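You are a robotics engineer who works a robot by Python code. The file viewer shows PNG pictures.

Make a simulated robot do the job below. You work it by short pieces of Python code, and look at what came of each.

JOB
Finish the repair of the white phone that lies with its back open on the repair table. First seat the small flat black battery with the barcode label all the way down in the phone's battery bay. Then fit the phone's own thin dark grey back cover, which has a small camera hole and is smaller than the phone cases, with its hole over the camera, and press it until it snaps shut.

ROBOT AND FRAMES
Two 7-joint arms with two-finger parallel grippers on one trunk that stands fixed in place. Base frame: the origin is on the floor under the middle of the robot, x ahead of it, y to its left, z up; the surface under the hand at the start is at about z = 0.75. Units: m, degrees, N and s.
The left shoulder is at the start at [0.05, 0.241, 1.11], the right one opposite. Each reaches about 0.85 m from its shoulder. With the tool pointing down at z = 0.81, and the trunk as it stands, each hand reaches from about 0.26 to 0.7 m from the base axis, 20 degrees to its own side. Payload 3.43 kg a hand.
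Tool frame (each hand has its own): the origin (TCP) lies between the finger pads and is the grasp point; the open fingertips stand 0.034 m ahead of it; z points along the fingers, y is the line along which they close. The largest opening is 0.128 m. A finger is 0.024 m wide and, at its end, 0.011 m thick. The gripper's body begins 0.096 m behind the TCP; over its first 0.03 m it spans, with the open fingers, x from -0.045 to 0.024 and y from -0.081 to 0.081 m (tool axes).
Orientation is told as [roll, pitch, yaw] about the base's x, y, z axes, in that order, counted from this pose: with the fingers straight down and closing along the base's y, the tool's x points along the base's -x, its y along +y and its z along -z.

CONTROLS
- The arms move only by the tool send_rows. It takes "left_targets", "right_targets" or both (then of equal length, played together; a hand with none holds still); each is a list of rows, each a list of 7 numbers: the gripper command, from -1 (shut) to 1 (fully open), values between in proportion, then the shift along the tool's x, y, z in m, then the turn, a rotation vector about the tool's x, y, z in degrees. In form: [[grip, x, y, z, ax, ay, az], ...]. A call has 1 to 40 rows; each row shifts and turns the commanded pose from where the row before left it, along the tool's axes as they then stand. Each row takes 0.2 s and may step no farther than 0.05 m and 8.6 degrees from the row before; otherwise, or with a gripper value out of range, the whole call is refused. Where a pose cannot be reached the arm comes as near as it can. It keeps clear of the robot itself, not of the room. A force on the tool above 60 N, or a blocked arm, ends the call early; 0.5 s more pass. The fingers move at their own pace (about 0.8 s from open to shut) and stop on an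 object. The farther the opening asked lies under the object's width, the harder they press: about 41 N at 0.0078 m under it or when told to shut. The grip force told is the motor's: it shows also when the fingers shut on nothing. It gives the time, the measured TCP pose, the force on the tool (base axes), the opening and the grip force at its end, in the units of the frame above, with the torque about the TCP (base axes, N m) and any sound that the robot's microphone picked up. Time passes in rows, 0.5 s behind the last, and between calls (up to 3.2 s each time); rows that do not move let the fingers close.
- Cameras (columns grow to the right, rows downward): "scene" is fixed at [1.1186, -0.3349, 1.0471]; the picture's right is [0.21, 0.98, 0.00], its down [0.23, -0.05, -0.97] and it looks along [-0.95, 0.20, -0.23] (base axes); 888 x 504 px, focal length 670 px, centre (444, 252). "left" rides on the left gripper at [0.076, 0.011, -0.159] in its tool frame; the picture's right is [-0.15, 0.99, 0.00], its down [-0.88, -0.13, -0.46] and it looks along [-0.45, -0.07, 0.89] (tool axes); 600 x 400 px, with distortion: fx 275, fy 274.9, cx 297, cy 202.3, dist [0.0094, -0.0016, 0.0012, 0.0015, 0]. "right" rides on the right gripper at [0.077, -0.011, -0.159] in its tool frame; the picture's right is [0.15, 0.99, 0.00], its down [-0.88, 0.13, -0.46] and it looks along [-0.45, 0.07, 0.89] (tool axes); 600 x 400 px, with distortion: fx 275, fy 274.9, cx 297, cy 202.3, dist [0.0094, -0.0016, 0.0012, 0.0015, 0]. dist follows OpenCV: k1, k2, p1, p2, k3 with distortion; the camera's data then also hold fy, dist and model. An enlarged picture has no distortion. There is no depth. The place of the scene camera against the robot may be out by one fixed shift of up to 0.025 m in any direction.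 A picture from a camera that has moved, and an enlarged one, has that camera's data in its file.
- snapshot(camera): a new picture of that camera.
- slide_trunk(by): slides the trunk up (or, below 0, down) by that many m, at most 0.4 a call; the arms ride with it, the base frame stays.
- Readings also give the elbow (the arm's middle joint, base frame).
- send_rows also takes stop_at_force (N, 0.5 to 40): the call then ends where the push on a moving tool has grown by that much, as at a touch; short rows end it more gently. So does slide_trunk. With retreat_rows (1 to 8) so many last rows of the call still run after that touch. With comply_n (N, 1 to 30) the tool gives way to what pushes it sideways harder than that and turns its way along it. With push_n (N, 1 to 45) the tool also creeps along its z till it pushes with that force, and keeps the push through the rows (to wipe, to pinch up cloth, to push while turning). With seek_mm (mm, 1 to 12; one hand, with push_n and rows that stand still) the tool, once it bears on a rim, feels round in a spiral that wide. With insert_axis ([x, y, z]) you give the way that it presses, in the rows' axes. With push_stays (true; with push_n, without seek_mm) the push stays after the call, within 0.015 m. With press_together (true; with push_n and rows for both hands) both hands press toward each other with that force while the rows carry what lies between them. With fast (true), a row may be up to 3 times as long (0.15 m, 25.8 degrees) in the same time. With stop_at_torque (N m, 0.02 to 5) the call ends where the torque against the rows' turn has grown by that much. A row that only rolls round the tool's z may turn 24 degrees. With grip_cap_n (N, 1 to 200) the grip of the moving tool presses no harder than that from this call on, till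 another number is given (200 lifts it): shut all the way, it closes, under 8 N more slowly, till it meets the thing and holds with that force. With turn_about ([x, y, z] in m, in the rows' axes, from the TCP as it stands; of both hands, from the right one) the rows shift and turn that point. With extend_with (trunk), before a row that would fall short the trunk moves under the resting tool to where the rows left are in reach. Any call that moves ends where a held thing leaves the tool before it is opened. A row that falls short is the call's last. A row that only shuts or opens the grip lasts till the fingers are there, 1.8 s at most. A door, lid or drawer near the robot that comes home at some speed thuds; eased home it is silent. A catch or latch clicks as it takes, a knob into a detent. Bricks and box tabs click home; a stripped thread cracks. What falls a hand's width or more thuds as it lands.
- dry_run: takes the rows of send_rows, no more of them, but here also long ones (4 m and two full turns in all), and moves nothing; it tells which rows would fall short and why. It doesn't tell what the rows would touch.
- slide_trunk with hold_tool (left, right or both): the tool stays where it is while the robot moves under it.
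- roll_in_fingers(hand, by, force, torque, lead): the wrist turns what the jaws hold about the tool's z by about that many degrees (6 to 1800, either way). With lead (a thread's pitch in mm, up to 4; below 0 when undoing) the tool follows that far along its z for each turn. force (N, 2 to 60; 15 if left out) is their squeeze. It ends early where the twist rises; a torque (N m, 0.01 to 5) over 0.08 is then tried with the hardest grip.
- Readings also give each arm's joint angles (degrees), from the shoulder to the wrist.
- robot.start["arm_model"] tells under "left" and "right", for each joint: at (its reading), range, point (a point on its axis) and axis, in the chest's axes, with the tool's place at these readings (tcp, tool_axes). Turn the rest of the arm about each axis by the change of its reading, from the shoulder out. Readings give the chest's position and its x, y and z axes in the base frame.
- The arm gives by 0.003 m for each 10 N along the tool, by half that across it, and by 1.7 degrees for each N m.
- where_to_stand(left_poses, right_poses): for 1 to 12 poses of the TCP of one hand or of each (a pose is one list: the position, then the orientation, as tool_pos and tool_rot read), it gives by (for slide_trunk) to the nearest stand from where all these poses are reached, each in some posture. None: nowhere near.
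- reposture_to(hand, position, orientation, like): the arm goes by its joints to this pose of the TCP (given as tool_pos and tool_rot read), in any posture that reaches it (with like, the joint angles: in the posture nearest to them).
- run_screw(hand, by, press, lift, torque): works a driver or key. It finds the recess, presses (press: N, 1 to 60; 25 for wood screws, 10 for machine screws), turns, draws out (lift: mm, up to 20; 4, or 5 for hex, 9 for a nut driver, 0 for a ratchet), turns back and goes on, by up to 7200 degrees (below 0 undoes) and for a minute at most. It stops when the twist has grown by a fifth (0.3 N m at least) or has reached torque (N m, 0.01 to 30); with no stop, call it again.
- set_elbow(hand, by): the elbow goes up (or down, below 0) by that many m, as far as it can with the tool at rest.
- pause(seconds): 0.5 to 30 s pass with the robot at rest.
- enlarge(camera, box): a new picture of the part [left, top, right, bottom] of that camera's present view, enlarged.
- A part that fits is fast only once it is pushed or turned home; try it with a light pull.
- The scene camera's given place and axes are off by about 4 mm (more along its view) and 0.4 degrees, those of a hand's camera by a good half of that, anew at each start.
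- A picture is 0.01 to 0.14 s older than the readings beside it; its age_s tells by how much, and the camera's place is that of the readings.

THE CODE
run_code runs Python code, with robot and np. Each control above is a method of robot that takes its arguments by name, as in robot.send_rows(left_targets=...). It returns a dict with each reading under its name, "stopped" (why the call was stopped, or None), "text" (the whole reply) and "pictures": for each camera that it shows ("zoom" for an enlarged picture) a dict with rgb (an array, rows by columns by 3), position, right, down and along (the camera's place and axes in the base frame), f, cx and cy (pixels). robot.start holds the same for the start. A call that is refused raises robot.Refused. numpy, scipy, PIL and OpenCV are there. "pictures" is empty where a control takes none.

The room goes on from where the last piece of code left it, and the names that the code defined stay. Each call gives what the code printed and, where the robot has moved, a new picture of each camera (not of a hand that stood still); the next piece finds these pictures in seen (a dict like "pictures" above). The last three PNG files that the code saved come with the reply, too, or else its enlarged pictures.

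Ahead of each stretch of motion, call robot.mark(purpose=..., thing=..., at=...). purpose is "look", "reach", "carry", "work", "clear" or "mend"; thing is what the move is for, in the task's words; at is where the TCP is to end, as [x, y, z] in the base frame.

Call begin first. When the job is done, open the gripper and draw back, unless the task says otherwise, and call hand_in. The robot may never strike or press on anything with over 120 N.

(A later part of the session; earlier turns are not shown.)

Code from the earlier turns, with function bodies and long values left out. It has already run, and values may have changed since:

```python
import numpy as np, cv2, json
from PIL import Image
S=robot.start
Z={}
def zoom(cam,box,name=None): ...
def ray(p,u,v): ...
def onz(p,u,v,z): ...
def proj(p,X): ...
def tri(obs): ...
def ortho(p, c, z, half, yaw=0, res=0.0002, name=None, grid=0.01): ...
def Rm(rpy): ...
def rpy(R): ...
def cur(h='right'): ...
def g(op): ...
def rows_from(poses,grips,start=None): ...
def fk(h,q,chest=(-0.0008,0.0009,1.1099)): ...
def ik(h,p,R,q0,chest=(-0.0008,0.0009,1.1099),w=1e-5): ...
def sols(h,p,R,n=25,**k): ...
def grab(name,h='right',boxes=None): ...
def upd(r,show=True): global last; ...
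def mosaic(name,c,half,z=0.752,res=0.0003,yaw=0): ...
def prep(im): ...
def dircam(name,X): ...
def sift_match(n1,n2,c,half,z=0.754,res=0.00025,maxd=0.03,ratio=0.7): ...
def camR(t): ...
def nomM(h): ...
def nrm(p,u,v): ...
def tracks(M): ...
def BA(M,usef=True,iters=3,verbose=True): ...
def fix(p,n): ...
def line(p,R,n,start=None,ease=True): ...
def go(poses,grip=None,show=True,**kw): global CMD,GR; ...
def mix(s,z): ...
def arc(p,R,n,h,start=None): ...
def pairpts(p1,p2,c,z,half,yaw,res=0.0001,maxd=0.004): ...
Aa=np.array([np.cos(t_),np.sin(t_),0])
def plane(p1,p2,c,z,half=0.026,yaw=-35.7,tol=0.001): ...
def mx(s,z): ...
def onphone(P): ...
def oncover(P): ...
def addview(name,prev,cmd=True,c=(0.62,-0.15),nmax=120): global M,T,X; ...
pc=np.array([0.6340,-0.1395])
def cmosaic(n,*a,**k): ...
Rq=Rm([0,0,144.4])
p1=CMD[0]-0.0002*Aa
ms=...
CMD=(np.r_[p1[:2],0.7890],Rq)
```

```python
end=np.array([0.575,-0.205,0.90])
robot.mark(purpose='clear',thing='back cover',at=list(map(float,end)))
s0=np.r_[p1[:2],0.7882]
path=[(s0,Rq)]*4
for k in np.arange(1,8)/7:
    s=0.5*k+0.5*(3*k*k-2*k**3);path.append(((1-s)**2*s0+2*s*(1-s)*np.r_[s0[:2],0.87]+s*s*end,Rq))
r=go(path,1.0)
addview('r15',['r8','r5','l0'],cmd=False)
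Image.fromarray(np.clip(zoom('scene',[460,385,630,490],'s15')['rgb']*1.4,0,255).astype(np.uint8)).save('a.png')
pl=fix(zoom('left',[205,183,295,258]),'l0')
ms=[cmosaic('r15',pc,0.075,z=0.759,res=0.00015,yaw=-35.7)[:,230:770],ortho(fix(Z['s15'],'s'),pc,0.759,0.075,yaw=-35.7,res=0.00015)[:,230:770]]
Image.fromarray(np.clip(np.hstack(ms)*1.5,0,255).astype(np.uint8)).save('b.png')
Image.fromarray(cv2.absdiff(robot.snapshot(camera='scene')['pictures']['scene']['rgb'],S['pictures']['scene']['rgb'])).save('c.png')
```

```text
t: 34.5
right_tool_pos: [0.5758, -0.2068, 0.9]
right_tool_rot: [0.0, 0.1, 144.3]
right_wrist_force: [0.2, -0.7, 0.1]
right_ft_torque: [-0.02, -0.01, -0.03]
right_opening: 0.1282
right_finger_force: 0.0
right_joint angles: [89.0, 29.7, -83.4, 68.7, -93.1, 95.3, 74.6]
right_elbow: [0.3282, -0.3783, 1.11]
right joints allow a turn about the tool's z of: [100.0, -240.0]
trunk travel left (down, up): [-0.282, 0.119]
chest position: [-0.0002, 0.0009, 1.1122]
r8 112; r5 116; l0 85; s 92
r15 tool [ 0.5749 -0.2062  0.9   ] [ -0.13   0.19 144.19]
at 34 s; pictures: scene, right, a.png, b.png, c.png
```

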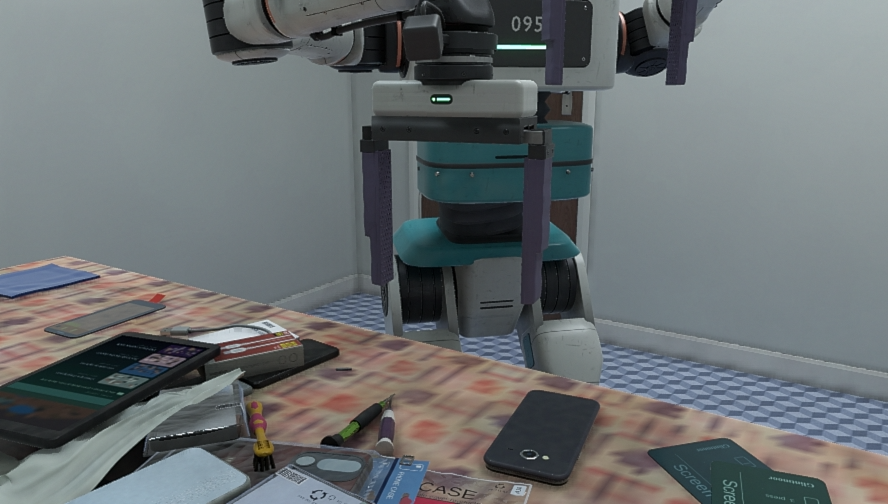

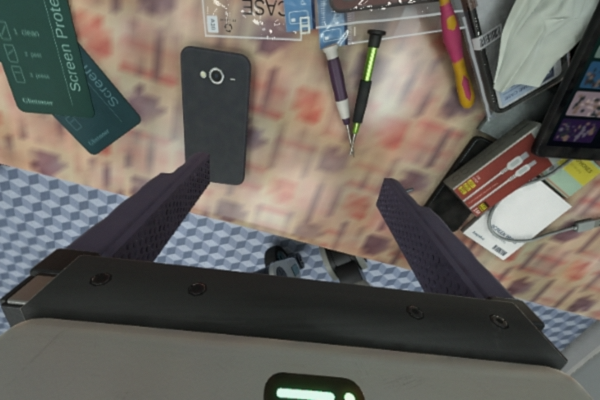

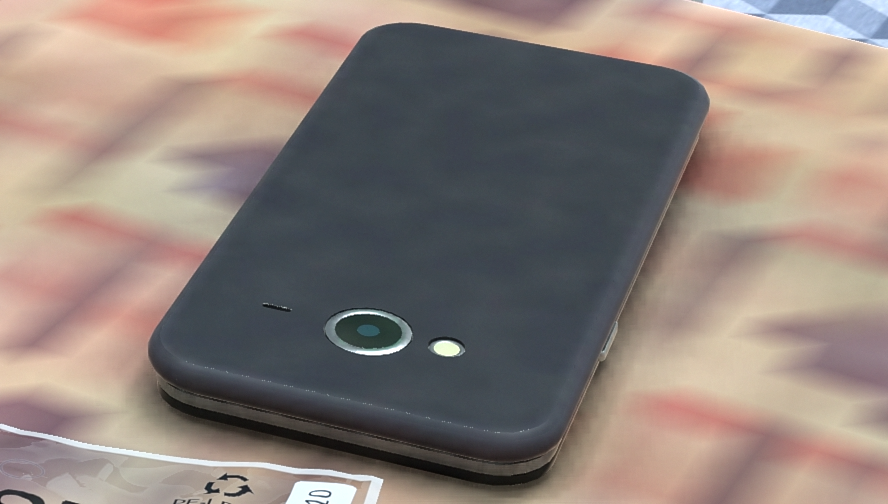

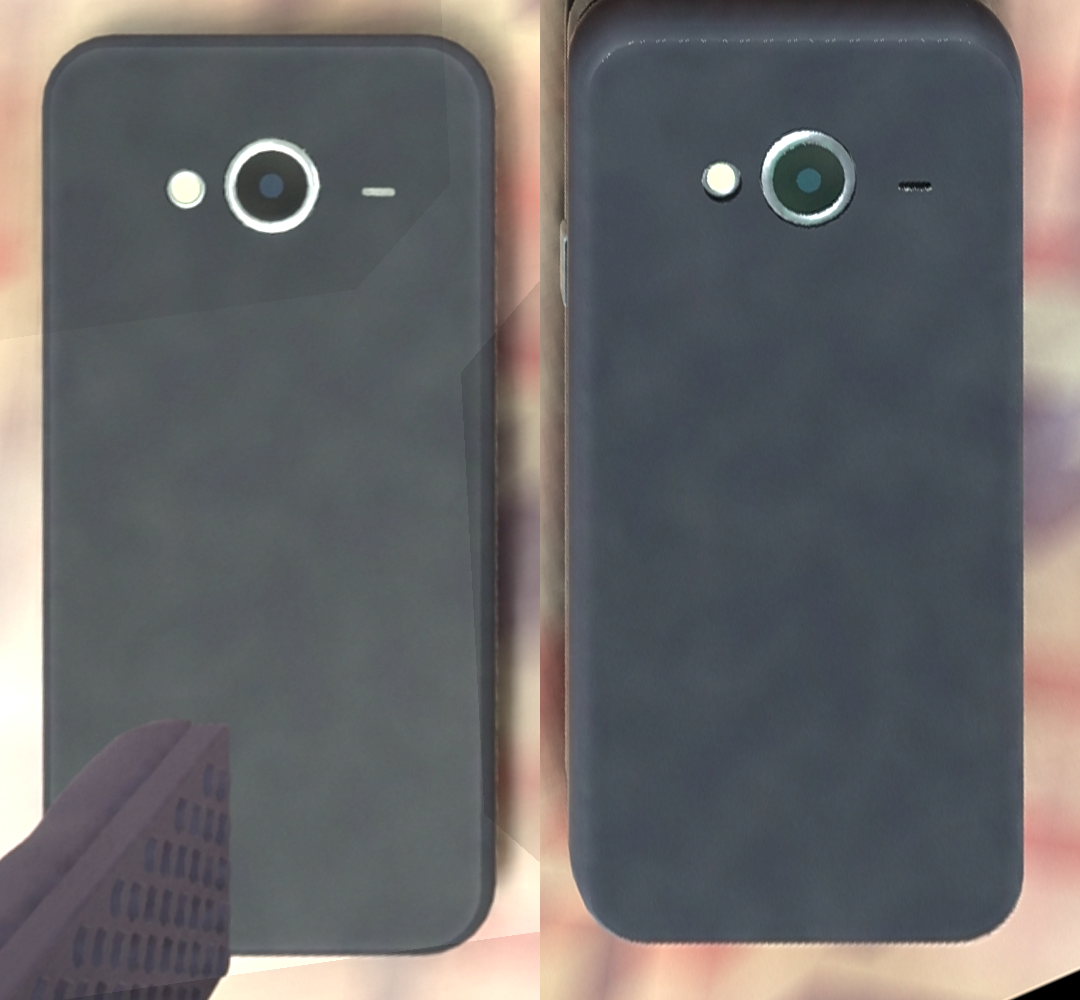

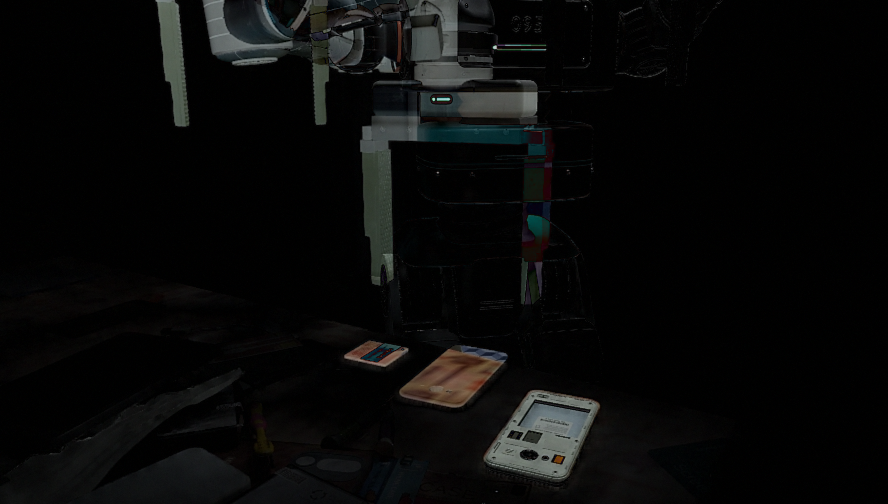

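Request:
hand_in()

```text
Handed in.
```

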